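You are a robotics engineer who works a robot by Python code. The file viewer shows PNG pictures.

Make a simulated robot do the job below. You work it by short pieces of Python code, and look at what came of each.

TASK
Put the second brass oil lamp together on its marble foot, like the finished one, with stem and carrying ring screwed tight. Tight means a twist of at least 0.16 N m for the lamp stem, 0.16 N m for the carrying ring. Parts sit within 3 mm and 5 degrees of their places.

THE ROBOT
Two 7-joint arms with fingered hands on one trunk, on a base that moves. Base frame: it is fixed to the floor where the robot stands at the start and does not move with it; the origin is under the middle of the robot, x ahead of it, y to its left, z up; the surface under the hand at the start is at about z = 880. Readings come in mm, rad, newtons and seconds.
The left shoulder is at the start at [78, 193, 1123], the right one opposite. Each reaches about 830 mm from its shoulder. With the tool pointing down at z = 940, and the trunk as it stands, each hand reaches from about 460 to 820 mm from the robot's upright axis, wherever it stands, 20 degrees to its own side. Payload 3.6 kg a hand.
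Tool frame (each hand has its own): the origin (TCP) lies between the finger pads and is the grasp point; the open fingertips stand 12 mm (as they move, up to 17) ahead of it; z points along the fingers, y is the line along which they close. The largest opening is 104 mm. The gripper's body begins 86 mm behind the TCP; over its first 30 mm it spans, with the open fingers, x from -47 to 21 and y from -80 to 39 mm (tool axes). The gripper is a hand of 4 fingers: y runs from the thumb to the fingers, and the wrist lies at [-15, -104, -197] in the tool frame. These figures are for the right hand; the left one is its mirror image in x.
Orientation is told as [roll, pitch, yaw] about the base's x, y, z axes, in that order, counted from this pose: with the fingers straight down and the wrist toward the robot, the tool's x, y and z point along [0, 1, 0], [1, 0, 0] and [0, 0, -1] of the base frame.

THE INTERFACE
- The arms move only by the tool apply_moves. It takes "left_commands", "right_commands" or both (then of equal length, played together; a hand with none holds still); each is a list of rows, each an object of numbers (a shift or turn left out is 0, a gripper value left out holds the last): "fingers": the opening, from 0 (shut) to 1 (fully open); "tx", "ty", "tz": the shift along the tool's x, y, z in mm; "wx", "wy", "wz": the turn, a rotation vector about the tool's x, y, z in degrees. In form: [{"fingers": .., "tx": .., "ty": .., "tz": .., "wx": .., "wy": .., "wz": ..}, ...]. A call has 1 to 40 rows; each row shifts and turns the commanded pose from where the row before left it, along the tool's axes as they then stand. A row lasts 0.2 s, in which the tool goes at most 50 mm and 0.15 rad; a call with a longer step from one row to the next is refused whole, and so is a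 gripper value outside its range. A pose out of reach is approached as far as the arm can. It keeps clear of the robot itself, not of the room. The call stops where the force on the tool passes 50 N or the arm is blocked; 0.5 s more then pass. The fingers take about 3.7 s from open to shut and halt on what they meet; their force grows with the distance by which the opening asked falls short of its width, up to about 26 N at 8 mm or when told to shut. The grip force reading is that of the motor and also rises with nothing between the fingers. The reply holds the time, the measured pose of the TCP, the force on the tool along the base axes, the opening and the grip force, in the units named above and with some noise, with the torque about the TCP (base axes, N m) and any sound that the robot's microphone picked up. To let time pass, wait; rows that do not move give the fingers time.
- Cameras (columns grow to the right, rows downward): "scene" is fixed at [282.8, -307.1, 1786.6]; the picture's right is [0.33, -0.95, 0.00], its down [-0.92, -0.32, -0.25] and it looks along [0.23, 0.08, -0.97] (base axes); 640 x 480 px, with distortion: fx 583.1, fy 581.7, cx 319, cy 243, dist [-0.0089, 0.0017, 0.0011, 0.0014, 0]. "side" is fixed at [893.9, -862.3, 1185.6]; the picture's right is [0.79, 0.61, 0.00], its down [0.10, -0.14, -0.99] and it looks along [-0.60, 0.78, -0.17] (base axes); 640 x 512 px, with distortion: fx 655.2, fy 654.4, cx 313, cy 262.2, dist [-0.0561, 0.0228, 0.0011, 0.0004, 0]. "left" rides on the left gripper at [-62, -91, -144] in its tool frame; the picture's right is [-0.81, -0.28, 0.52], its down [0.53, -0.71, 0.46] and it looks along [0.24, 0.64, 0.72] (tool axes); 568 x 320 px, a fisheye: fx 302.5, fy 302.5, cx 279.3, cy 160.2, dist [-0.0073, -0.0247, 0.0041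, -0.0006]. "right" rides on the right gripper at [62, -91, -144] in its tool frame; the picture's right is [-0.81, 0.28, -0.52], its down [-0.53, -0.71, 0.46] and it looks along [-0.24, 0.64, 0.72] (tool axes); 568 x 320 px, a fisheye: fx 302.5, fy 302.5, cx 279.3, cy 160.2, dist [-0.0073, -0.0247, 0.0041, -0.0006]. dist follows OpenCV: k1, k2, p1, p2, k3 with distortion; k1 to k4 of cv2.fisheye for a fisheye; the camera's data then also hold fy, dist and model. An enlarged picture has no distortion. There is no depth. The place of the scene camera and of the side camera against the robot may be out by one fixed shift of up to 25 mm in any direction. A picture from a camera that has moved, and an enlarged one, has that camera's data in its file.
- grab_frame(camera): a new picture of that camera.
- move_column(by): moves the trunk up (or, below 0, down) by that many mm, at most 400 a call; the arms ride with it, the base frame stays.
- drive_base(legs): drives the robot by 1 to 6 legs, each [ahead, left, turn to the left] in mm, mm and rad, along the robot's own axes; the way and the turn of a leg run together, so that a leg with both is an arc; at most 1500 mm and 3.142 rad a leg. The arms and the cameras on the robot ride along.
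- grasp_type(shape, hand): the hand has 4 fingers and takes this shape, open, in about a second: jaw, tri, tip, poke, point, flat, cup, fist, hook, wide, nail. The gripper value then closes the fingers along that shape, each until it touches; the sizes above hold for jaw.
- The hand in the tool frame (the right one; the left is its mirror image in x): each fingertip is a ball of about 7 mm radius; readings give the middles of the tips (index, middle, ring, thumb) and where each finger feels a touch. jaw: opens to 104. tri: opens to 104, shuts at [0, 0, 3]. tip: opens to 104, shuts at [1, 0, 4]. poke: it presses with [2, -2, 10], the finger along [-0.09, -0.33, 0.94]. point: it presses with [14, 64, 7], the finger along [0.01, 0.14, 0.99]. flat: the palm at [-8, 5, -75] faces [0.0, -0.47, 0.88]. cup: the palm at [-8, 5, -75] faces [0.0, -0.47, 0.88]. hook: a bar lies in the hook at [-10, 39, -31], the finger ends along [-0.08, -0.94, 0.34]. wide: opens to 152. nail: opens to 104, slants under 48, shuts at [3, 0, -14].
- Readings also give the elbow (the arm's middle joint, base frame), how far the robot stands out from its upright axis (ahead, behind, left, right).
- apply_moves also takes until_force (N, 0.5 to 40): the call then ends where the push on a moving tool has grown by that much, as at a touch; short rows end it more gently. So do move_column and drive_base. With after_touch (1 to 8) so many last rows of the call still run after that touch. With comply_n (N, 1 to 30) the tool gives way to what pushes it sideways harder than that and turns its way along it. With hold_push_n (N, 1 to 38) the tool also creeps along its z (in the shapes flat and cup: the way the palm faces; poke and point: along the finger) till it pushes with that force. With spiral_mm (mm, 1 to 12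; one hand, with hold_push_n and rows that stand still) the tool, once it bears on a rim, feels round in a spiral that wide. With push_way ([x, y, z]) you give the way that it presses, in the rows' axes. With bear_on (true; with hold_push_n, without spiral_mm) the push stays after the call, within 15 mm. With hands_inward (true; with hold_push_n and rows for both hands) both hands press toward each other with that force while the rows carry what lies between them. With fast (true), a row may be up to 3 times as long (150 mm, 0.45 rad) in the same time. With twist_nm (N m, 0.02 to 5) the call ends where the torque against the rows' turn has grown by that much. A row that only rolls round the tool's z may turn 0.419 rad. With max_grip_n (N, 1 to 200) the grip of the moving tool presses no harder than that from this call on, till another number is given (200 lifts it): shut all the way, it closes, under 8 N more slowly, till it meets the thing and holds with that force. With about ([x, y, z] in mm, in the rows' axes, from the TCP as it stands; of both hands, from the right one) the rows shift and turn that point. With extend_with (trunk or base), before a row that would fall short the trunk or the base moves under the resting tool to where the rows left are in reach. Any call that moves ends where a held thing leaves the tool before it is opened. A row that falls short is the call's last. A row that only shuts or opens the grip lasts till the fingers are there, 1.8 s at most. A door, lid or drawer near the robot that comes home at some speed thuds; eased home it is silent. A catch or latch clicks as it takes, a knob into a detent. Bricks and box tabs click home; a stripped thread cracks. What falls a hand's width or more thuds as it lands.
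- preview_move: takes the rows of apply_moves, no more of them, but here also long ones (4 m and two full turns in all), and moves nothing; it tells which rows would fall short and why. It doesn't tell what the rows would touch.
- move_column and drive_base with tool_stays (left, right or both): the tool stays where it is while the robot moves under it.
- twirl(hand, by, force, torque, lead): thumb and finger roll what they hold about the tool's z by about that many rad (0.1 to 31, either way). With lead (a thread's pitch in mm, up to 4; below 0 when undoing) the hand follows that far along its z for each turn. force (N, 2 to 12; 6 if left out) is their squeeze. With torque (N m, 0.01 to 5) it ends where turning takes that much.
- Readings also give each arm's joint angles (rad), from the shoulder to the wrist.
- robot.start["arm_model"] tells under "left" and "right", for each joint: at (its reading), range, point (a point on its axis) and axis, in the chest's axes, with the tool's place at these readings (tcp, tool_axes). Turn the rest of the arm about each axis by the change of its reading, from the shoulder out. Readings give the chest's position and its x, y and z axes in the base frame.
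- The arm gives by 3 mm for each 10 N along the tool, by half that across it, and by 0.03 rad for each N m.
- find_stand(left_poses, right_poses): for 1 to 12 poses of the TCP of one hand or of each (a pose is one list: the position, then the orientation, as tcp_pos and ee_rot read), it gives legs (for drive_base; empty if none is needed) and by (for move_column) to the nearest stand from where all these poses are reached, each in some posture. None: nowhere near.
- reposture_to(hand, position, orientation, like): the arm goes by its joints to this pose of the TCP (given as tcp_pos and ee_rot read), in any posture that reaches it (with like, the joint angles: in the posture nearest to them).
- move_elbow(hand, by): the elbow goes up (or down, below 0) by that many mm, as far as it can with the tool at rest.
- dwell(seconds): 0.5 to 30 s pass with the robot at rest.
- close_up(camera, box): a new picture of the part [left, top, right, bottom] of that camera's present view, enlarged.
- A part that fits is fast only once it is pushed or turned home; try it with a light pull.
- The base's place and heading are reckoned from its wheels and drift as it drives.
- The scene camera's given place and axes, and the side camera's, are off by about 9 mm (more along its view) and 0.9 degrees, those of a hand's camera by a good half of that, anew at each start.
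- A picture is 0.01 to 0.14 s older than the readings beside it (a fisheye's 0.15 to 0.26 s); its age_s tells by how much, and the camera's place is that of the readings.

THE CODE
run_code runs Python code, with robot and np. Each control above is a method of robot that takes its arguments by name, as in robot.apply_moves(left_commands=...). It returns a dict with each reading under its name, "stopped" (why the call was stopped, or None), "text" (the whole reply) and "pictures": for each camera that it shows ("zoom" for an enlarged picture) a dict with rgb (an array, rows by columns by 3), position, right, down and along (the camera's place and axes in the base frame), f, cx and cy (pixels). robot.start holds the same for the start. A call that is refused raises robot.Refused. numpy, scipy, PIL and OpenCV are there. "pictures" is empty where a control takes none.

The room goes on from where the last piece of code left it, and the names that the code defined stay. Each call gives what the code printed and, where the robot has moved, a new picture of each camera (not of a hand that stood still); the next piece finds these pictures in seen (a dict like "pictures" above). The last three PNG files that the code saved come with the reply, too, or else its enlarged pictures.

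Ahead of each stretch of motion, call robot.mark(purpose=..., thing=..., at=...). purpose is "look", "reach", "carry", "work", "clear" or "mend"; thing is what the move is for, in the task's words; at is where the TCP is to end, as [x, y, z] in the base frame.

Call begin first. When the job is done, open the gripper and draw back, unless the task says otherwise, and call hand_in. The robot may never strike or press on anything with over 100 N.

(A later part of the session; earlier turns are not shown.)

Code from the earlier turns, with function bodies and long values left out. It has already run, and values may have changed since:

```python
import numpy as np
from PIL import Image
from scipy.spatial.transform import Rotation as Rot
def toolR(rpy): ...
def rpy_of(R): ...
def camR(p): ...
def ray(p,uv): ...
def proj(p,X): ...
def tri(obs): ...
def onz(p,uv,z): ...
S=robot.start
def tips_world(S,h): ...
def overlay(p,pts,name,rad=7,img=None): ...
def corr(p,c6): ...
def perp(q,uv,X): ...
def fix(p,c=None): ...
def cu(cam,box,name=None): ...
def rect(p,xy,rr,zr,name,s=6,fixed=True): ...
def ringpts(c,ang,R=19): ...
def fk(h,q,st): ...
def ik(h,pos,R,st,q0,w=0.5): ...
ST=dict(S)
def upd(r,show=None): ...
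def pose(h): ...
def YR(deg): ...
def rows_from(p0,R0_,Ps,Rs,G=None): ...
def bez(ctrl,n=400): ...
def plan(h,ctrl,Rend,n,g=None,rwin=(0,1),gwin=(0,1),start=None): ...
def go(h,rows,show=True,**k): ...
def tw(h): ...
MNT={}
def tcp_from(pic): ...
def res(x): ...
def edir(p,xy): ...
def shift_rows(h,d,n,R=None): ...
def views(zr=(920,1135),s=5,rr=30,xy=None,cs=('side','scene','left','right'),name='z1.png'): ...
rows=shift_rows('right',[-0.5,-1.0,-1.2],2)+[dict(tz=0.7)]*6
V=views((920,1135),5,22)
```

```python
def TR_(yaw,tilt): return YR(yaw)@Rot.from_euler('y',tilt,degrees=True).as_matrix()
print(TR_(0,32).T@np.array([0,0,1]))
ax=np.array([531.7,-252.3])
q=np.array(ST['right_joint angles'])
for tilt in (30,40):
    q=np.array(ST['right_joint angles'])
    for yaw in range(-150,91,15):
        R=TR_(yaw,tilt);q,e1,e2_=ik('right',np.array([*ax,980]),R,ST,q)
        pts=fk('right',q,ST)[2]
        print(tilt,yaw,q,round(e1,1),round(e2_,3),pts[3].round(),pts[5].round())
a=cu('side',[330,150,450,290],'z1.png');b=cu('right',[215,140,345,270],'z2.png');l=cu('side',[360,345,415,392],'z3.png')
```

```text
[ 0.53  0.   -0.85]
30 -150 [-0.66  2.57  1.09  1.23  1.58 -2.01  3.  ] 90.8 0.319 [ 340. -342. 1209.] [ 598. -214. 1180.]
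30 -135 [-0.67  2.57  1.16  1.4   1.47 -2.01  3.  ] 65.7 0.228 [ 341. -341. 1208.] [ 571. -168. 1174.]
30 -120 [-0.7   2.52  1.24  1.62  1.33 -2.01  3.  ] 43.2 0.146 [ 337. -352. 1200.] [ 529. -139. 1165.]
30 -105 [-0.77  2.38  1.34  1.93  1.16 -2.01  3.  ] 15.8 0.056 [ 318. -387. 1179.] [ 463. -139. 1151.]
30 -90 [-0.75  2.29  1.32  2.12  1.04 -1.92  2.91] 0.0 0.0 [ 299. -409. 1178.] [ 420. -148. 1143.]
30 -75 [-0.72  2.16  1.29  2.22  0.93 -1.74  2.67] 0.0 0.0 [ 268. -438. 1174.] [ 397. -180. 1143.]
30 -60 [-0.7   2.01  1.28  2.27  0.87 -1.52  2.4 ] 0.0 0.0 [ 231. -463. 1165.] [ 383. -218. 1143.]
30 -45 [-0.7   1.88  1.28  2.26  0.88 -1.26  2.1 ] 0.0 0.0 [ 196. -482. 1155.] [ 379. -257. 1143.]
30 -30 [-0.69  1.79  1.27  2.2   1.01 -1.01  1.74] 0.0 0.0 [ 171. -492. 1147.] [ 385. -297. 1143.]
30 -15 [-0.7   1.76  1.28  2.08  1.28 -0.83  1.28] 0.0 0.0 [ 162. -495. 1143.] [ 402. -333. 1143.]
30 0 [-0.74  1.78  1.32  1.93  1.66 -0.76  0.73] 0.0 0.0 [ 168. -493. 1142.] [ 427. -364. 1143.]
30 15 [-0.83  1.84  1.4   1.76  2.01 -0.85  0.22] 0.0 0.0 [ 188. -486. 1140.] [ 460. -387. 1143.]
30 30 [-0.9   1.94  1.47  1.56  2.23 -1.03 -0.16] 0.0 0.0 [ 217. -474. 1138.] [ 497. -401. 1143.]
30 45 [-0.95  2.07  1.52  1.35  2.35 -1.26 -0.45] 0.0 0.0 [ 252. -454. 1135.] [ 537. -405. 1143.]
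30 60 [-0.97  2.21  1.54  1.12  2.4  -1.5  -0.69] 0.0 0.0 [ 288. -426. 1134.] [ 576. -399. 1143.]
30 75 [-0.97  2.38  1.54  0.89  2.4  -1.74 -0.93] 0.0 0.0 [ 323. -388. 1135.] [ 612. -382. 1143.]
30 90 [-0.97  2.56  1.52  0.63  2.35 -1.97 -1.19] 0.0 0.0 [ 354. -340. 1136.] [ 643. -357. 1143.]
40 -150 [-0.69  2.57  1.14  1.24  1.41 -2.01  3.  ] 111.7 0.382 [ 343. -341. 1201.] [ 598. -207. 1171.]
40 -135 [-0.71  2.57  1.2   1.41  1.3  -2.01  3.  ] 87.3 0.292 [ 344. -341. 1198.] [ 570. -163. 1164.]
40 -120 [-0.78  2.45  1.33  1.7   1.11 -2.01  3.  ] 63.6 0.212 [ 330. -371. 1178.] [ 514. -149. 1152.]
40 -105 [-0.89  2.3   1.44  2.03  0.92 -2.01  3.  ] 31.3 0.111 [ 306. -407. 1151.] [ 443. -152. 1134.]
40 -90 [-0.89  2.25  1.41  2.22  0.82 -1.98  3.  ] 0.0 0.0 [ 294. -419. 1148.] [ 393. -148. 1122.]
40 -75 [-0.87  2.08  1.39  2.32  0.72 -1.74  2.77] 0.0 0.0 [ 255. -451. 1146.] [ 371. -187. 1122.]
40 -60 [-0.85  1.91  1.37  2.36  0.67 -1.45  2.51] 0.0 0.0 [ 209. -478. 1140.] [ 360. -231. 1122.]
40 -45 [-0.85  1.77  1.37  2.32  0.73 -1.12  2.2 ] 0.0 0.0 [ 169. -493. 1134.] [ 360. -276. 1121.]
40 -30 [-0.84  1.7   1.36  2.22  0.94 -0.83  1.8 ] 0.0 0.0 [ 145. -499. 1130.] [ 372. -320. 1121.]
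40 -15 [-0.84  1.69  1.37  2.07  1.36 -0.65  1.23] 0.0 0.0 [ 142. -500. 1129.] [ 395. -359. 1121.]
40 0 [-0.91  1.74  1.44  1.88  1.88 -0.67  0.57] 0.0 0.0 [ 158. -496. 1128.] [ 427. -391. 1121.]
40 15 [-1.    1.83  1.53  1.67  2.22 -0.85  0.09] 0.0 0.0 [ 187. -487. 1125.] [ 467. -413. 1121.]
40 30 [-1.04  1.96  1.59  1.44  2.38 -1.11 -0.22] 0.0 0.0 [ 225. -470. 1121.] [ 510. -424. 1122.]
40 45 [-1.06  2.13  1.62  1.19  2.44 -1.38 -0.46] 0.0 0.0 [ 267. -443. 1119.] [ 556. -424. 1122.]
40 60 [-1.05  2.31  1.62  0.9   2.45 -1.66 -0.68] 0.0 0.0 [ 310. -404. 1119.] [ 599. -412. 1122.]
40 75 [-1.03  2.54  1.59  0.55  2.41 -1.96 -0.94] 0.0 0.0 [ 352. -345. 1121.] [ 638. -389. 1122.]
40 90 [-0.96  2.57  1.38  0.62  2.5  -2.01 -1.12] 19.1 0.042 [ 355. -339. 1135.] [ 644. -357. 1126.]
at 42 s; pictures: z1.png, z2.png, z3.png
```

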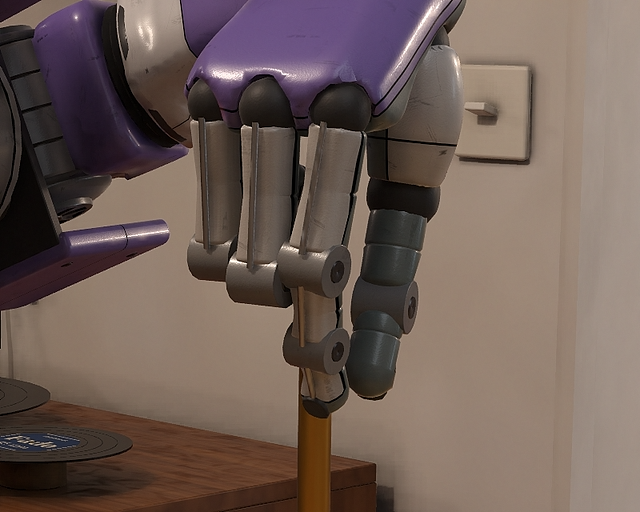

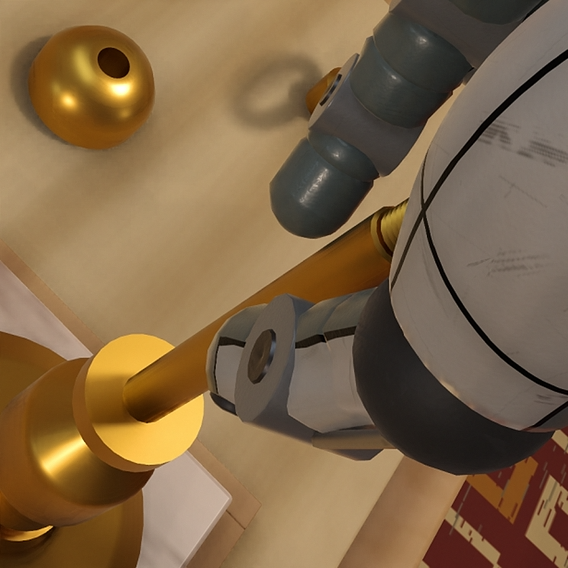

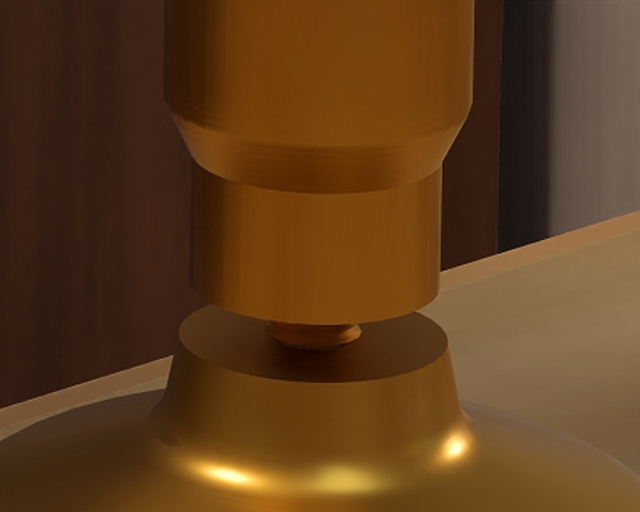

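```python
sm=lambda u:np.clip(u,0,1)**2*(3-2*np.clip(u,0,1))
def trap(n,k=2):
    v=np.minimum(np.minimum(np.arange(1,n+1),np.arange(n,0,-1))/(k+1.0),1.0); return np.cumsum(v)/v.sum()
robot.mark(purpose='mend',thing='lamp stem',at=[531.7,-252.3,981.])
p,R=pose('right')
n=8;u=np.arange(1,n+1)/n
Ps=[np.array([*(p[:2]+(ax-p[:2])*sm((k-0.15)/0.85)),p[2]+(1132-p[2])*sm(k)]) for k in u]
Rs=[TR_(-86.2+36*sm((k-0.1)/0.9),0) for k in u]
r=go('right',rows_from(p,R,Ps,Rs,[None]+[0.9]*(n-1)),max_grip_n=20)
upd(robot.grasp_type(shape='tri',hand='right'),'right')
p,R=pose('right');y0=np.degrees(ST['right_ee_rot'][2])
n=22;u=np.arange(1,n+1)/n;ty_=np.concatenate([trap(18),np.ones(4)])
Ps=[np.array([*ax,p[2]+(981-p[2])*sm((k-0.1)/0.9)]) for k in u]
Rs=[TR_(y0+(72-y0)*s_,32*sm(k/0.5)) for k,s_ in zip(u,ty_)]
rows=rows_from(p,R,Ps,Rs,list(1-0.4*np.clip(u/0.7,0,1)))
print(max(np.radians(np.linalg.norm([w['wx'],w['wy'],w['wz']])) for w in rows))
print(np.array([Rr.T@(np.array([*ax,1108.5])-Pp) for Pp,Rr in zip(Ps,Rs)]))
print(robot.preview_move(right_commands=rows)['text'])
```

```text
time_s: 43.7
right_tcp_pos: [530.5, -252.1, 1130.6]
right_ee_rot: [0.001, 0.002, -0.875]
right_ft_force: [0.1, -0.1, 0.2]
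right_moment: [-0.01, 0.03, 0.0]
right_gripper_width: 95.0
right_gripper_force: 0.2
right_shape: tip
right_fingertips: [[0.5, 54.6, 3.9], [-9.1, -3.6, -47.3], [-25.1, -7.5, -56.2], [0.1, -55.6, 2.5]]
right_joint angles: [-0.244, 2.367, 1.187, 1.765, 1.489, -1.768, 1.686]
right_elbow: [258.2, -394.1, 1283.6]
right joints allow a turn about the tool's z of: [0.524, -2.967]
chest position: [61.1, -1.1, 1133.2]
chest axes: [[0.8545, 0.0, -0.5194], [0.0, 1.0, 0.0], [0.5194, 0.0, 0.8545]]
time_s: 44.6
right_tcp_pos: [530.6, -252.2, 1130.4]
right_ee_rot: [0.003, 0.0, -0.877]
right_ft_force: [-0.1, 0.6, -0.3]
right_moment: [0.0, 0.03, 0.0]
right_gripper_width: 101.6
right_gripper_force: 0.2
right_shape: tri
right_fingertips: [[8.5, 57.6, 2.7], [-9.1, 55.5, 4.4], [-25.1, -7.5, -56.2], [0.2, -58.8, 1.9]]
right_joint angles: [-0.244, 2.367, 1.187, 1.765, 1.489, -1.77, 1.688]
right_elbow: [258.8, -391.3, 1286.3]
chest position: [61.1, -1.1, 1133.2]
chest axes: [[0.8545, 0.0, -0.5194], [0.0, 1.0, 0.0], [0.5194, 0.0, 0.8545]]
0.15343239981589996
[[  -0.28    0.     21.9 ]
 [  -1.07    0.     21.87]
 [  -2.16    0.     21.08]
 [  -3.08    0.     18.16]
 [  -3.29    0.     13.38]
 [  -2.34    0.      7.13]
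 [   0.07    0.     -0.17]
 [   3.99    0.     -8.12]
 [   9.2     0.    -16.46]
 [  15.25    0.    -25.12]
 [  21.41    0.    -34.26]
 [  27.38    0.    -43.82]
 [  33.36    0.    -53.39]
 [  39.24    0.    -62.79]
 [  44.88    0.    -71.82]
 [  50.16    0.    -80.27]
 [  54.97    0.    -87.97]
 [  59.18    0.    -94.7 ]
 [  62.66    0.   -100.28]
 [  65.3     0.   -104.51]
 [  66.98    0.   -107.19]
 [  67.56    0.   -108.13]]
every row is in reach
right fingertips at the last pose, as now bent (base frame): [[542.0, -196.0, 982.0], [555.0, -201.0, 972.0], [579.0, -275.0, 1014.0], [514.0, -308.0, 978.0]]
at 45 s; pictures: scene, right, side
```

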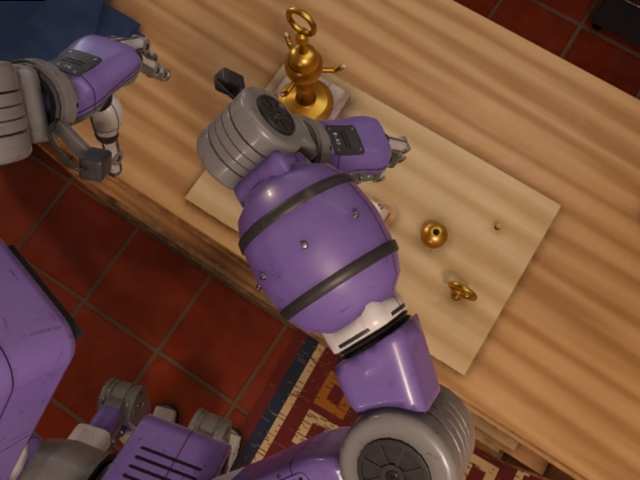

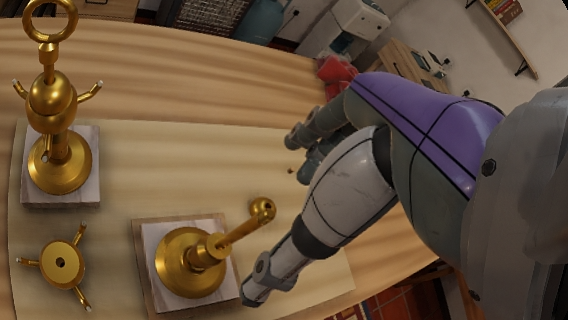

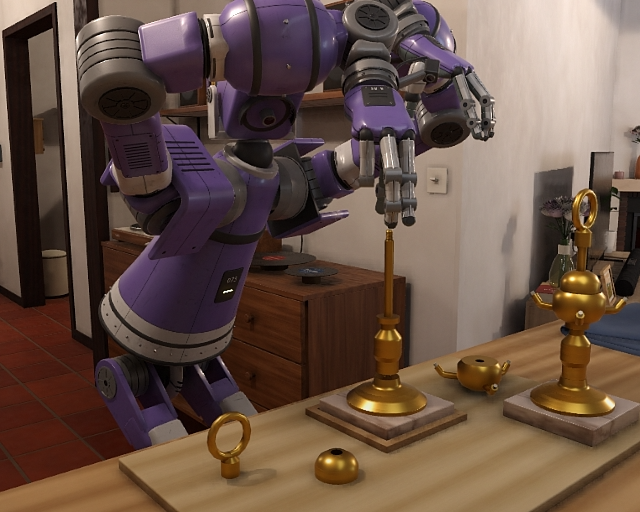

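```python
top0=cu('side',[372,220,408,250]);gap0=cu('side',[360,345,415,392])
Image.fromarray(np.hstack([rect(top0,ax,15,(1085,1115),None,16),rect(gap0,ax,20,(930,960),None,16)])).save('z2.png')
p,R=pose('right');y0=np.degrees(ST['right_ee_rot'][2])
Gp=np.array([0,-0.8,3.]);end=np.array([*ax,977.5])-TR_(72,32)@Gp
n=23;u=np.arange(1,n+1)/n;ty_=np.concatenate([trap(20),np.ones(3)])
Ps=[p+(end-p)*sm((k-0.15)/0.85) for k in u]
Rs=[TR_(y0+(72-y0)*s_,32*sm(k/0.5)) for k,s_ in zip(u,ty_)]
rows=rows_from(p,R,Ps,Rs,list(1-0.42*np.clip(u/0.7,0,1)))
robot.mark(purpose='reach',thing='lamp stem',at=[float(v) for v in end])
r=go('right',rows);print(end)
V=views((920,1135),5,30);print(tcp_from(V['right'])[0])
```

```text
time_s: 49.6
right_tcp_pos: [534.4, -251.9, 979.0]
right_ee_rot: [0.562, -0.001, 1.255]
right_ft_force: [-0.1, 0.2, -0.3]
right_moment: [-0.05, -0.01, 0.01]
right_gripper_width: 60.5
right_gripper_force: 0.1
right_shape: tri
right_fingertips: [[8.8, 38.2, 4.4], [-8.7, 37.1, 4.2], [-24.4, -7.0, -54.7], [0.3, -38.4, 3.1]]
right_joint angles: [-0.93, 2.386, 1.412, 0.857, 2.499, -1.703, -0.922]
right_elbow: [327.8, -386.7, 1142.5]
right joints allow a turn about the tool's z of: [2.443, -0.175]
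chest position: [61.0, -1.1, 1133.3]
chest axes: [[0.8546, 0.0, -0.5193], [0.0, 1.0, 0.0], [0.5193, 0.0, 0.8546]]
[ 533.46 -252.03  980.04]
side [0.86 0.51]
scene [ 0.22 -0.98]
left [-0.76 -0.65]
right [ 1.   -0.04]
[ 534.43 -251.47  978.12]
at 50 s; pictures: scene, right, side, z2.png, z1.png
```

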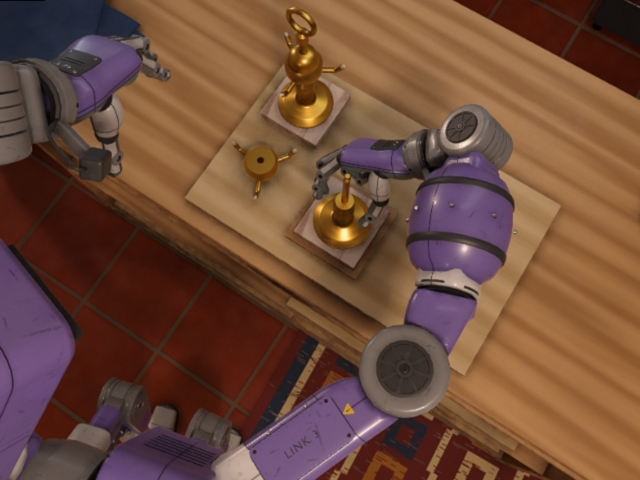

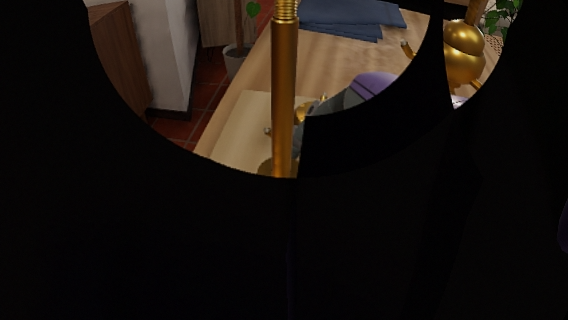

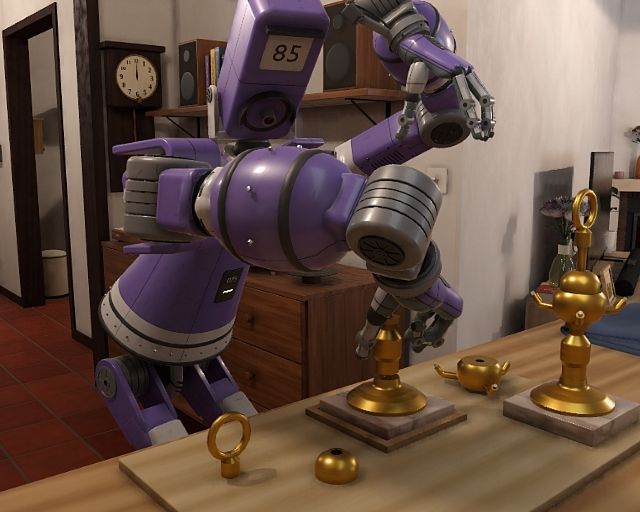

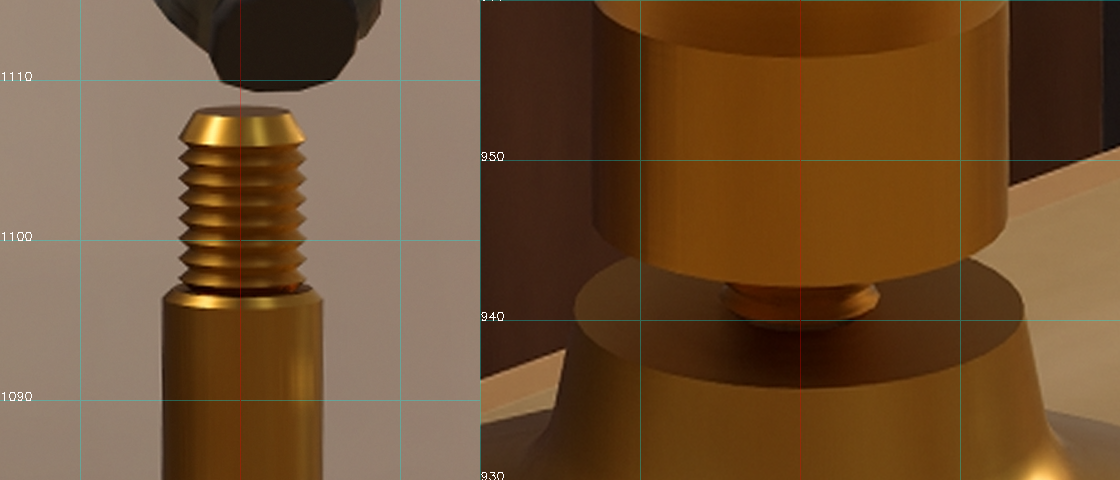

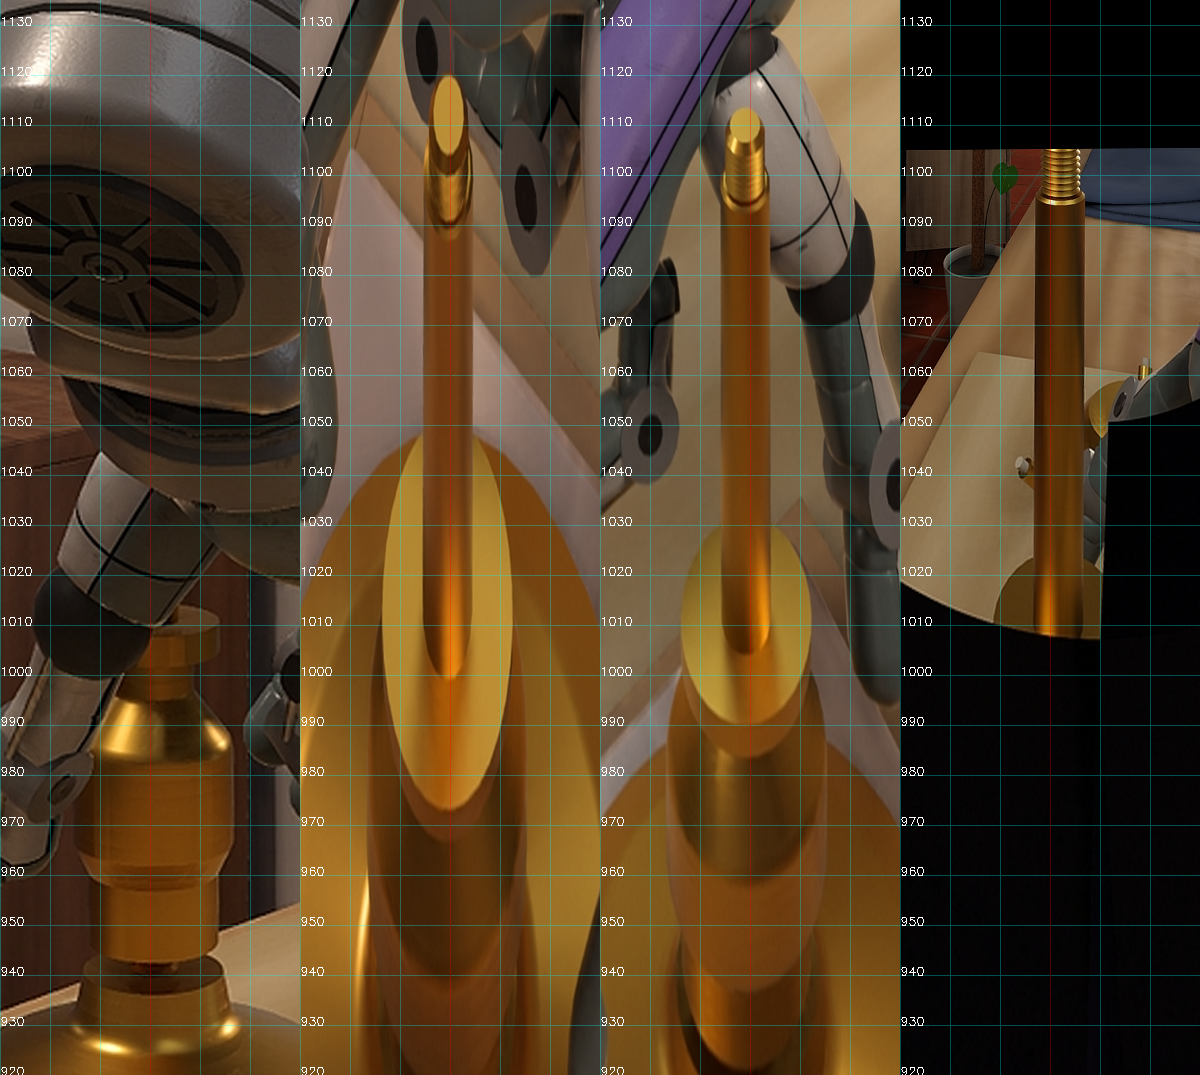

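```python
robot.mark(purpose='work',thing='lamp stem',at=[531.7,-252.3,975.])
rows=shift_rows('right',[-0.8,-0.2,1.2],2);rows[0]['fingers']=0.5;rows[1]['fingers']=0.42
r=go('right',rows+[dict(fingers=0.0),{},{},{}],max_grip_n=16)
def camclear(h,q):
    t,R,pts,axs=fk(h,q,ST);c=t+R@MNT[h][0];a_,b_=pts[4],pts[5];d=(b_-a_)/np.linalg.norm(b_-a_);s=(c-a_)@d
    return round(np.linalg.norm(c-a_-s*d)),round(s)
q=np.array(ST['right_joint angles'])
for yaw in range(72,20,-6):
    q,_,_=ik('right',np.array([*ax,980]),TR_(yaw,32),ST,q);print(yaw,q,camclear('right',q))
print(camclear('right',[-0.375, 2.145, 1.126, 1.454, 2.367, -1.283, -0.848]),camclear('right',S['right_joint angles']))
```

```text
time_s: 52.8
right_tcp_pos: [533.9, -251.3, 980.7]
right_ee_rot: [0.561, -0.001, 1.253]
right_ft_force: [0.3, 2.3, -0.7]
right_mean force: [-0.26, 2.02, 0.12]
right_moment: [0.0, 0.0, 0.01]
right_gripper_width: 22.2
right_gripper_force: 15.5
right_shape: tri
right_fingertips: [[10.0, 15.3, 3.8], [-10.3, 15.6, 4.6], [-23.9, -6.6, -64.4], [0.3, -24.5, 3.1]]
right_touch: [[8.4, 10.9, 4.0], [-8.7, 12.1, 3.9], -, [0.7, -20.0, 2.7]]
right_joint angles: [-0.925, 2.381, 1.412, 0.866, 2.501, -1.702, -0.916]
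right_elbow: [322.7, -387.0, 1144.5]
right joints allow a turn about the tool's z of: [2.443, -0.175]
chest position: [61.1, -0.9, 1133.3]
chest axes: [[0.8546, -0.0001, -0.5193], [0.0, 1.0, -0.0002], [0.5193, 0.0002, 0.8546]]
72 [-0.92  2.37  1.41  0.88  2.5  -1.69 -0.91] (51, 116)
66 [-0.91  2.3   1.41  0.99  2.5  -1.59 -0.82] (61, 124)
60 [-0.9   2.24  1.4   1.08  2.5  -1.49 -0.73] (70, 133)
54 [-0.89  2.17  1.4   1.18  2.48 -1.39 -0.64] (78, 143)
48 [-0.87  2.11  1.39  1.27  2.46 -1.29 -0.55] (85, 154)
42 [-0.86  2.05  1.37  1.36  2.43 -1.2  -0.44] (90, 166)
36 [-0.84  2.    1.36  1.45  2.39 -1.1  -0.33] (93, 178)
30 [-0.81  1.95  1.34  1.54  2.33 -1.01 -0.21] (94, 191)
24 [-0.78  1.9   1.31  1.62  2.25 -0.92 -0.07] (94, 205)
(77, 141) (88, 162)
at 53 s; pictures: scene, right, side
```

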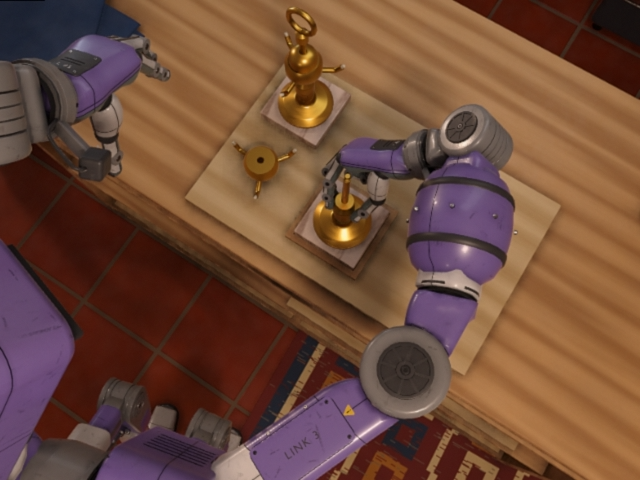

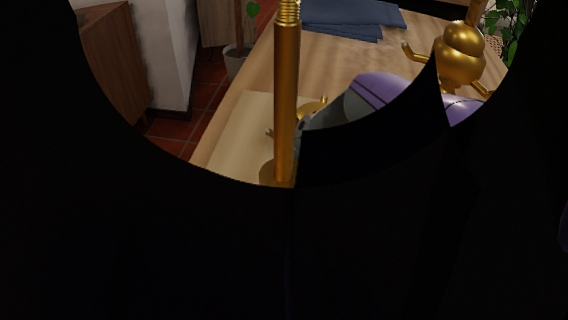

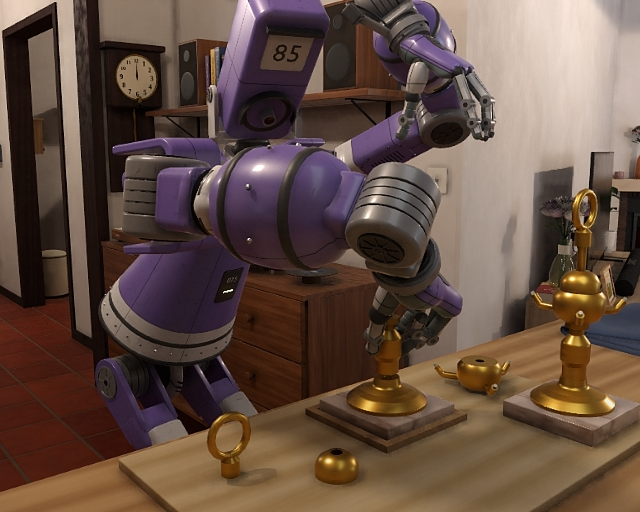

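```python
def best(h):
    g=robot.grab_frame(camera=h)['pictures'][h];g['cam']=h
    return (tcp_from(g)[0]+pose(h)[0])/2
Gp=np.array([0,-4.0,3.]);TILT=32
def spose(yaw,z,ax_=None):
    R=TR_(yaw,TILT);return np.array([*(ax if ax_ is None else ax_),z])-R@Gp,R
def stroke(p,y0,y1,z0,z1,n,blend=4,G=None):
    s=trap(n,2);off=p-spose(y0,z0)[0];Ps=[];Rs=[]
    for i,k in enumerate(s):
        P_,R_=spose(y0+(y1-y0)*k,z0+(z1-z0)*k);Ps.append(P_+off*(1-sm((i+1)/blend)));Rs.append(R_)
    return rows_from(p,TR_(y0,TILT),Ps,Rs,G)
ax=np.array([531.5,-252.8])
p=best('right')-np.array([0,0.3,0]);print(p,spose(72,977.5)[0])
rows=stroke(p,72,-75,977.2,976.3,21)
print(robot.preview_move(right_commands=rows)['text'])
r=go('right',rows+[{},{}],twist_nm=0.2);print(best('right'),spose(-75,976.3)[0])
def gapview(name='z2.png'):
    g=cu('side',[360,345,415,392]);s_=cu('scene',[325,195,362,235])
    Image.fromarray(np.hstack([rect(gap0,ax,20,(930,960),None,16),rect(g,ax,20,(930,960),None,16)])).save(name);return g
gapview();
```

```text
[ 533.82 -251.79  980.36] [ 534.25 -249.49  980.04]
every row is in reach
right fingertips at the last pose, as now bent (base frame): [[546.0, -269.0, 980.0], [529.0, -275.0, 969.0], [477.0, -266.0, 1019.0], [527.0, -234.0, 976.0]]
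time_s: 57.5
right_tcp_pos: [531.8, -257.5, 980.0]
right_ee_rot: [0.562, -0.002, -1.304]
right_ft_force: [1.3, -1.4, 4.4]
right_mean force: [0.06, -1.69, 3.35]
right_moment: [-0.01, -0.02, 0.0]
right_gripper_width: 22.6
right_gripper_force: 16.4
right_shape: tri
right_fingertips: [[9.3, 13.8, 4.0], [-8.2, 15.3, 3.7], [-24.6, -4.2, -65.8], [0.8, -24.5, 1.8]]
right_touch: [[6.3, 9.8, 3.3], [-8.1, 11.2, 3.6], -, [0.0, -18.8, 2.9]]
right_joint angles: [-0.653, 2.135, 1.201, 2.248, 0.904, -1.689, 2.712]
right_elbow: [261.5, -444.3, 1182.6]
right joints allow a turn about the tool's z of: [0.524, -1.745]
chest position: [61.4, -0.1, 1132.5]
chest axes: [[0.8542, 0.0, -0.5199], [0.0001, 1.0, 0.0001], [0.5199, -0.0001, 0.8542]]
[ 531.92 -258.15  980.08] [ 531.   -257.08  978.84]
at 58 s; pictures: scene, right, side, z2.png
```

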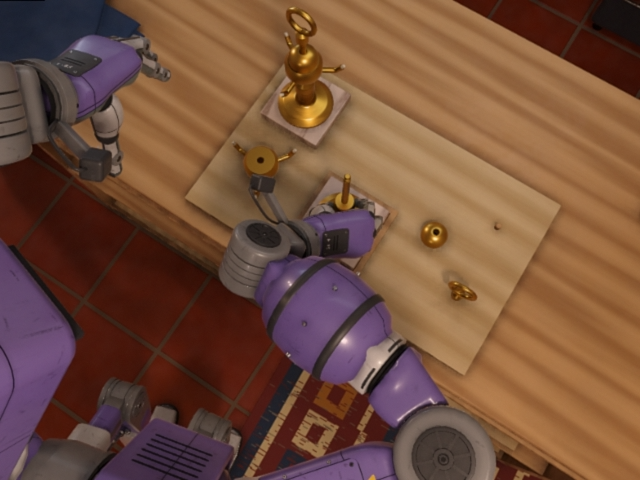

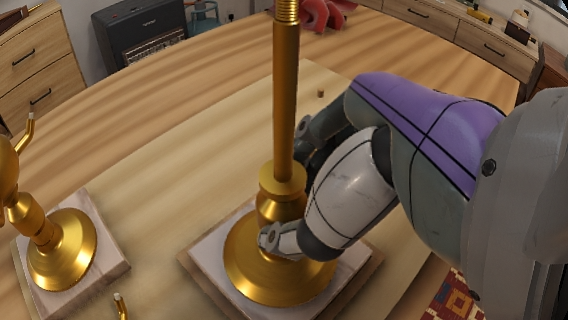

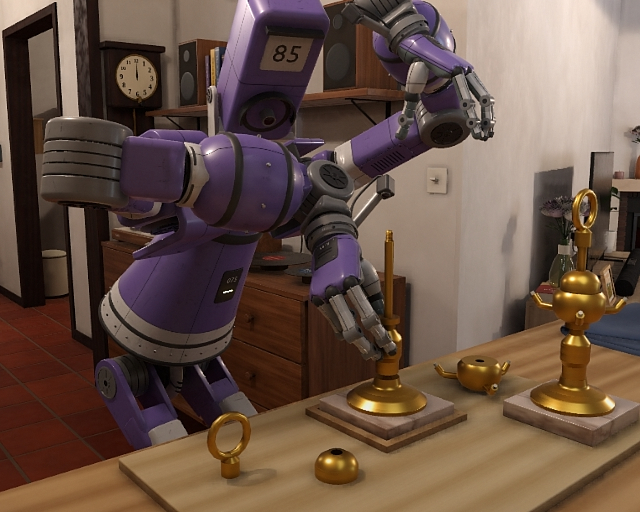

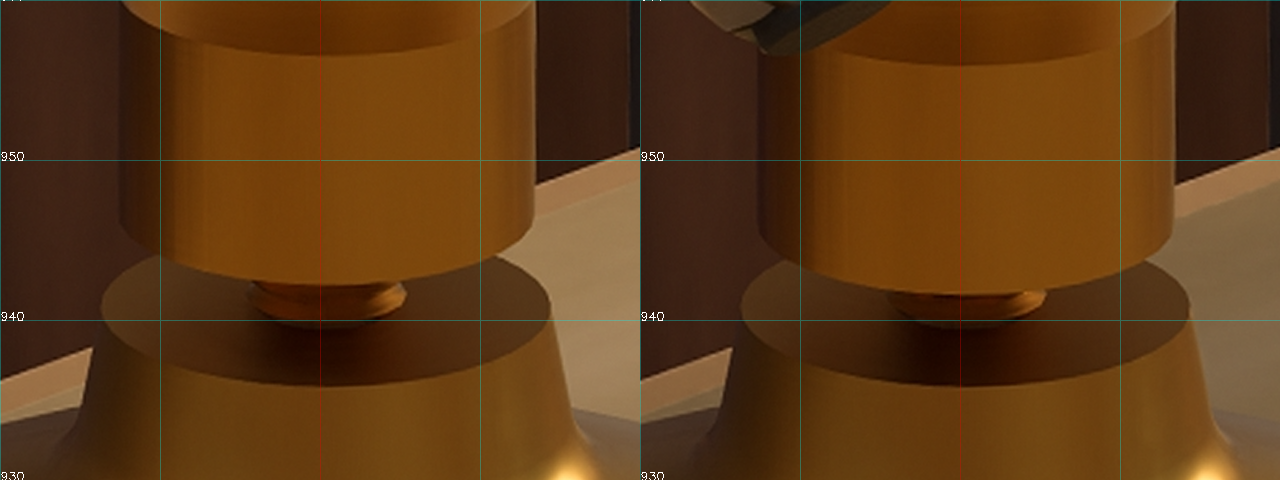

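```python
def brief(h,r): print(r['time_s'],r[h+'_tcp_pos'],round(np.degrees(r[h+'_ee_rot'][2]),1),'F',r.get(h+'_mean force',r[h+'_ft_force']),'M',r[h+'_moment'],'w',r[h+'_gripper_width'],r[h+'_gripper_force'],r['stopped'],[l for l in r['text'].split('\n') if 'sound' in l or 'heard' in l])
cur=dict(yaw=-75,z=976.3);cur['p']=spose(-75,976.3)[0]
Gp=np.array([0,-4.5,3.])
def cycle(y0=54,y1=-84,dz=None,up=0.0,twist=0.2,grip=16,n=19):
    dz=1.5*(y0-y1)/360 if dz is None else dz
    z=cur['z']+up
    m=int(np.ceil(abs(y0-cur['yaw'])/14))+2
    rows=[dict(fingers=0.5)]+stroke(cur['p'],cur['yaw'],y0,cur['z'],z,m)+[dict(fingers=0.0)]
    r=go('right',rows,False,fast=True,max_grip_n=grip);brief('right',r)
    cur.update(yaw=y0,z=z,p=spose(y0,z)[0])
    if r['stopped']: return r
    r=go('right',stroke(cur['p'],y0,y1,z,z-dz,n),False,twist_nm=twist);brief('right',r)
    cur.update(yaw=y1,z=z-dz,p=spose(y1,z-dz)[0])
    return r
r=cycle(up=0.3)
if not r['stopped']: r=cycle()
print(r['text'][r['text'].find('right_tcp'):]);print(best('right'),cur)
gapview();
```

```text
63.6 [536.1, -250.5, 979.4] 54.3 F [0.5, 0.9, 0.3] M [0.01, 0.0, 0.01] w 22.2 10.7 None []
67.8 [531.5, -259.3, 979.0] -83.5 F [2.1, -4.3, 0.6] M [-0.04, -0.01, -0.01] w 20.6 15.7 None []
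74.2 [534.8, -250.2, 976.7] 54.1 F [0.1, 0.5, -0.7] M [-0.04, -0.02, -0.03] w 24.3 11.3 None []
78.3 [530.7, -257.3, 978.0] -83.9 F [3.0, -2.5, -0.2] M [-0.02, 0.0, 0.0] w 23.0 16.0 None []
right_tcp_pos: [530.7, -257.3, 978.0]
right_ee_rot: [0.563, -0.004, -1.465]
right_ft_force: [3.0, -2.5, -0.2]
right_moment: [-0.02, 0.0, 0.0]
right_gripper_width: 23.0
right_gripper_force: 16.0
right_shape: tri
right_fingertips: [[9.1, 15.1, 3.6], [-8.2, 16.1, 4.1], [-25.0, -4.3, -66.5], [-0.1, -24.4, 2.5]]
right_touch: [[6.8, 10.5, 2.6], [-7.4, 11.8, 4.7], -, [-0.1, -18.8, 2.4]]
right_joint angles: [-0.588, 2.248, 1.112, 2.197, 1.007, -1.754, 2.904]
right_elbow: [276.4, -418.7, 1203.6]
right joints allow a turn about the tool's z of: [0.175, -1.92]
trunk travel left (down, up): [-354.0, 182.0]
robot x, y, heading: [2.2, 0.8, 0.001]
stands out: [555.0, 272.0, 298.0, 491.0]
chest position: [61.6, 1.1, 1131.7]
chest axes: [[0.8538, -0.0001, -0.5206], [0.0001, 1.0, 0.0], [0.5206, -0.0001, 0.8538]]
[ 531.65 -257.96  977.12] {'yaw': -84, 'z': 975.4499999999998, 'p': array([ 530.39, -257.44,  977.99])}
at 78 s; pictures: scene, right, side, z2.png
```

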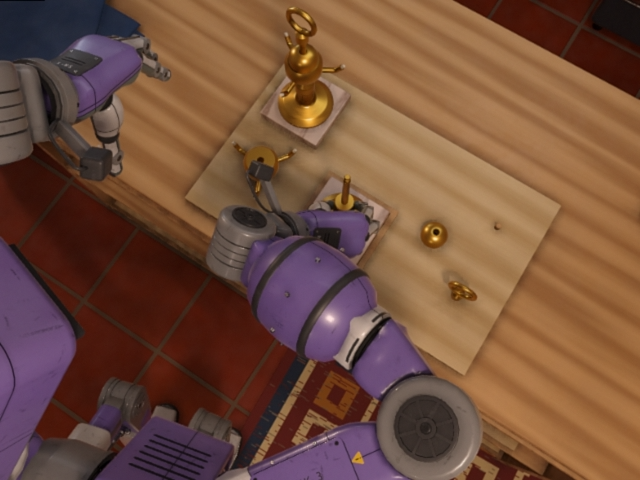

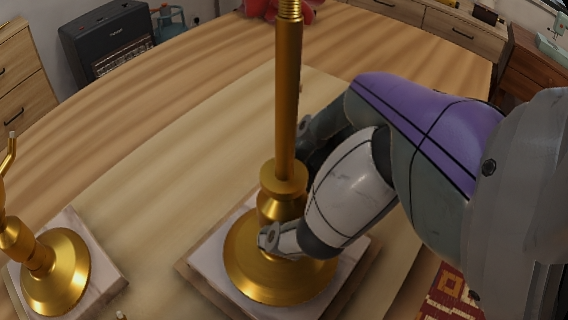

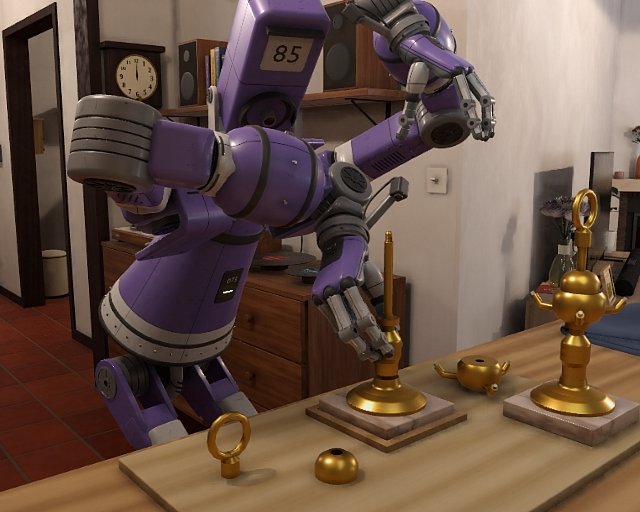

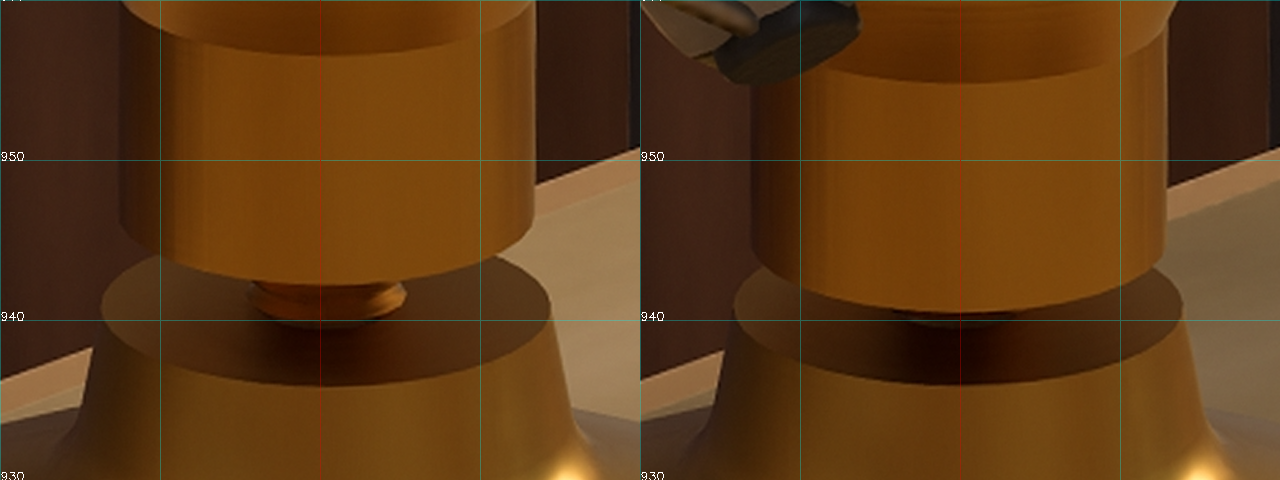

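```python
Gp=np.array([-0.6,-5.0,3.])
for i in range(6):
    r=cycle(y0=55,y1=-81)
    e_=best('right')-cur['p'];print('   off',e_)
    if r['stopped'] or np.linalg.norm(e_)>3.5 or np.linalg.norm(r['right_ft_force'])>7: break
print(r['text'][r['text'].find('right_tcp'):]);print(best('right'),cur)
gapview();
```

```text
84.0 [533.9, -249.2, 977.7] 55.4 F [1.3, 2.0, -0.1] M [-0.03, -0.03, 0.01] w 22.6 11.1 None []
88.2 [531.3, -259.9, 976.6] -80.6 F [3.7, -5.5, 0.4] M [-0.05, 0.04, 0.04] w 20.0 16.0 None []
   off [ 0.74 -2.32 -1.17]
94.7 [534.2, -249.2, 976.5] 55.4 F [1.0, 2.2, 0.9] M [0.0, -0.03, 0.04] w 20.1 15.6 None []
98.9 [529.2, -259.6, 975.1] -80.7 F [2.2, -5.5, 0.5] M [-0.13, 0.02, 0.0] w 20.8 15.5 None []
   off [-1.3  -2.62 -1.66]
105.7 [534.3, -248.3, 976.6] 55.5 F [0.2, 2.5, 0.5] M [0.0, 0.02, -0.02] w 19.4 13.0 None []
109.8 [530.7, -259.2, 975.2] -80.3 F [4.8, -5.7, 2.7] M [-0.1, 0.0, -0.02] w 20.1 15.4 None []
   off [ 0.41 -1.7  -1.54]
right_tcp_pos: [530.7, -259.2, 975.2]
right_ee_rot: [0.556, -0.008, -1.401]
right_ft_force: [4.8, -5.7, 2.7]
right_moment: [-0.1, 0.0, -0.02]
right_gripper_width: 20.1
right_gripper_force: 15.4
right_shape: tri
right_fingertips: [[9.8, 11.3, 3.4], [-10.3, 13.1, 3.6], [-26.9, -5.0, -65.7], [0.0, -27.2, 2.6]]
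right_touch: [[7.8, 7.5, 3.1], [-10.4, 9.6, 4.8], -, [-0.3, -21.8, 1.9]]
right_joint angles: [-0.41, 2.281, 0.89, 2.218, 1.031, -1.597, 2.913]
right_elbow: [268.6, -411.7, 1234.7]
right joints allow a turn about the tool's z of: [0.175, -6.283]
trunk travel left (down, up): [-355.0, 181.0]
robot x, y, heading: [2.2, 0.8, 0.001]
stands out: [555.0, 272.0, 298.0, 489.0]
chest position: [61.9, -0.6, 1132.8]
chest axes: [[0.8537, 0.0001, -0.5207], [0.0002, 1.0, 0.0004], [0.5207, -0.0004, 0.8537]]
[ 531.62 -259.61  975.08] {'yaw': -81, 'z': 973.7499999999997, 'p': array([ 531.21, -257.91,  976.61])}
at 110 s; pictures: scene, right, side, z2.png
```

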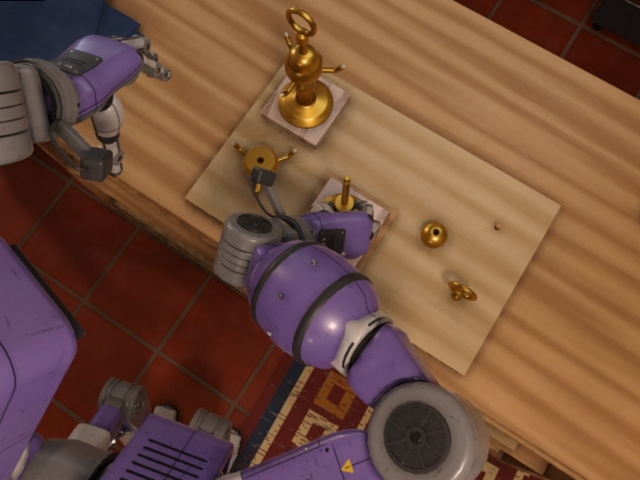

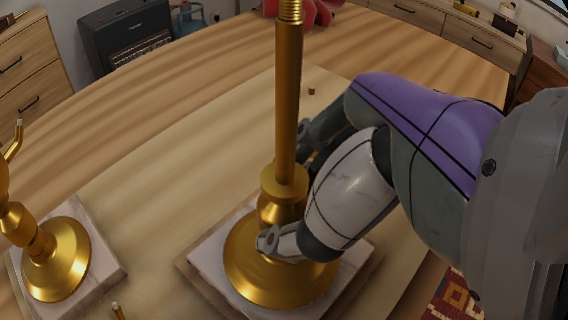

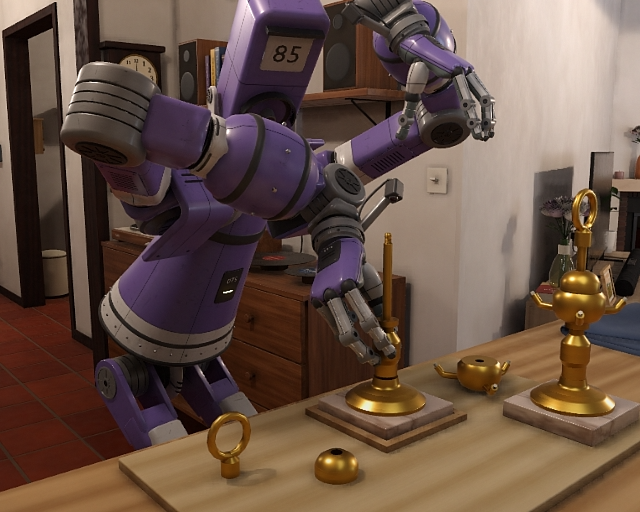

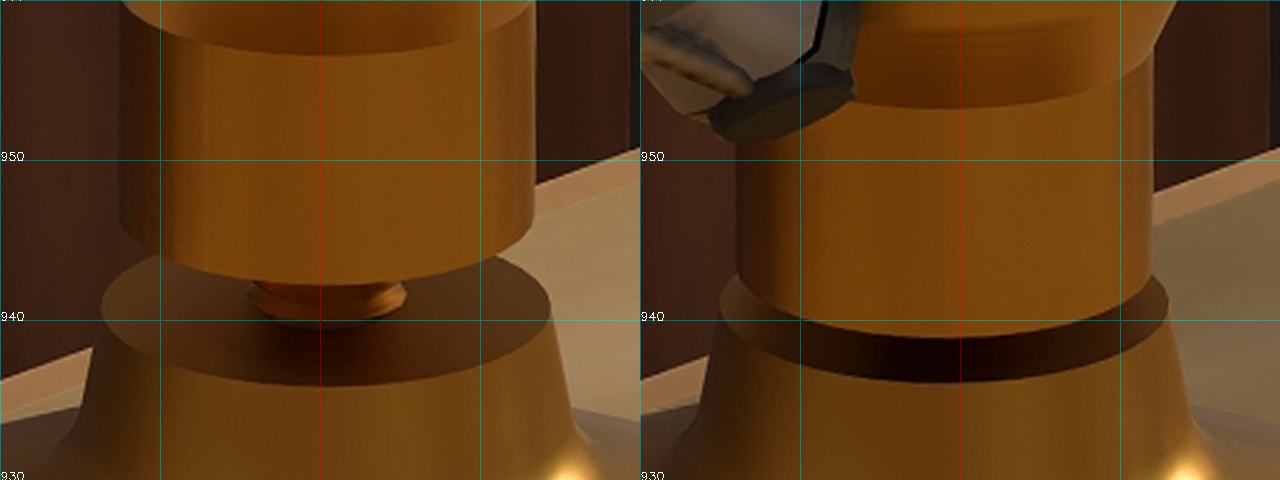

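```python
Gp=np.array([0.2,-3.3,3.]);ax=np.array([531.2,-252.7])
cur['p']=cur['p']+np.array([0,0,-1.2])
for i in range(3):
    r=cycle(y0=55,y1=-75,grip=9,n=18)
    e_=best('right')-cur['p'];print('   off',e_,r['right_touch'])
    if r['stopped'] or np.linalg.norm(e_)>3.5 or np.linalg.norm(r['right_ft_force'])>7: break
print(r['text'][r['text'].find('right_tcp'):]);print(best('right'),cur)
gapview();
```

```text
116.3 [534.3, -250.6, 976.9] 55.4 F [-1.3, 1.5, 0.0] M [0.03, -0.01, -0.01] w 23.6 5.8 None []
120.3 [528.7, -256.7, 975.9] -74.7 F [3.9, -4.9, -0.2] M [-0.04, -0.02, 0.0] w 22.5 9.1 None []
   off [-0.68 -0.22  0.19] [[7.9, 11.3, 2.6], [-7.0, 12.1, 4.9], None, [0.0, -19.7, 3.2]]
126.5 [532.1, -250.7, 975.2] 55.3 F [0.1, 1.6, 0.3] M [0.0, 0.0, -0.01] w 22.4 9.5 None []
130.4 [530.4, -256.0, 975.1] -74.4 F [5.9, -4.0, 0.1] M [-0.07, -0.03, 0.0] w 22.1 8.7 None []
   off [ 0.25 -0.95 -0.88] [[6.7, 10.8, 2.9], [-7.0, 13.1, 5.5], None, [1.1, -17.9, 2.3]]
right_tcp_pos: [530.4, -256.0, 975.1]
right_ee_rot: [0.567, -0.005, -1.298]
right_ft_force: [5.9, -4.0, 0.1]
right_moment: [-0.07, -0.03, 0.0]
right_gripper_width: 22.1
right_gripper_force: 8.7
right_shape: tri
right_fingertips: [[9.7, 15.1, 5.0], [-9.2, 16.7, 4.4], [-25.2, -4.6, -65.5], [1.4, -23.9, 3.5]]
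right_touch: [[6.7, 10.8, 2.9], [-7.0, 13.1, 5.5], -, [1.1, -17.9, 2.3]]
right_joint angles: [-0.286, 2.29, 0.737, 2.262, 1.0, -1.449, 2.894]
right_elbow: [255.0, -414.2, 1252.9]
right joints allow a turn about the tool's z of: [0.349, -6.283]
trunk travel left (down, up): [-355.0, 181.0]
robot x, y, heading: [2.2, 0.8, 0.001]
stands out: [556.0, 271.0, 298.0, 490.0]
chest position: [61.2, -1.3, 1133.3]
chest axes: [[0.8538, 0.0001, -0.5206], [0.0001, 1.0, 0.0003], [0.5206, -0.0003, 0.8538]]
[ 530.6  -257.3   974.23] {'yaw': -75, 'z': 972.6666666666664, 'p': array([ 530.35, -256.34,  975.1 ])}
at 130 s; pictures: scene, right, side, z2.png
```

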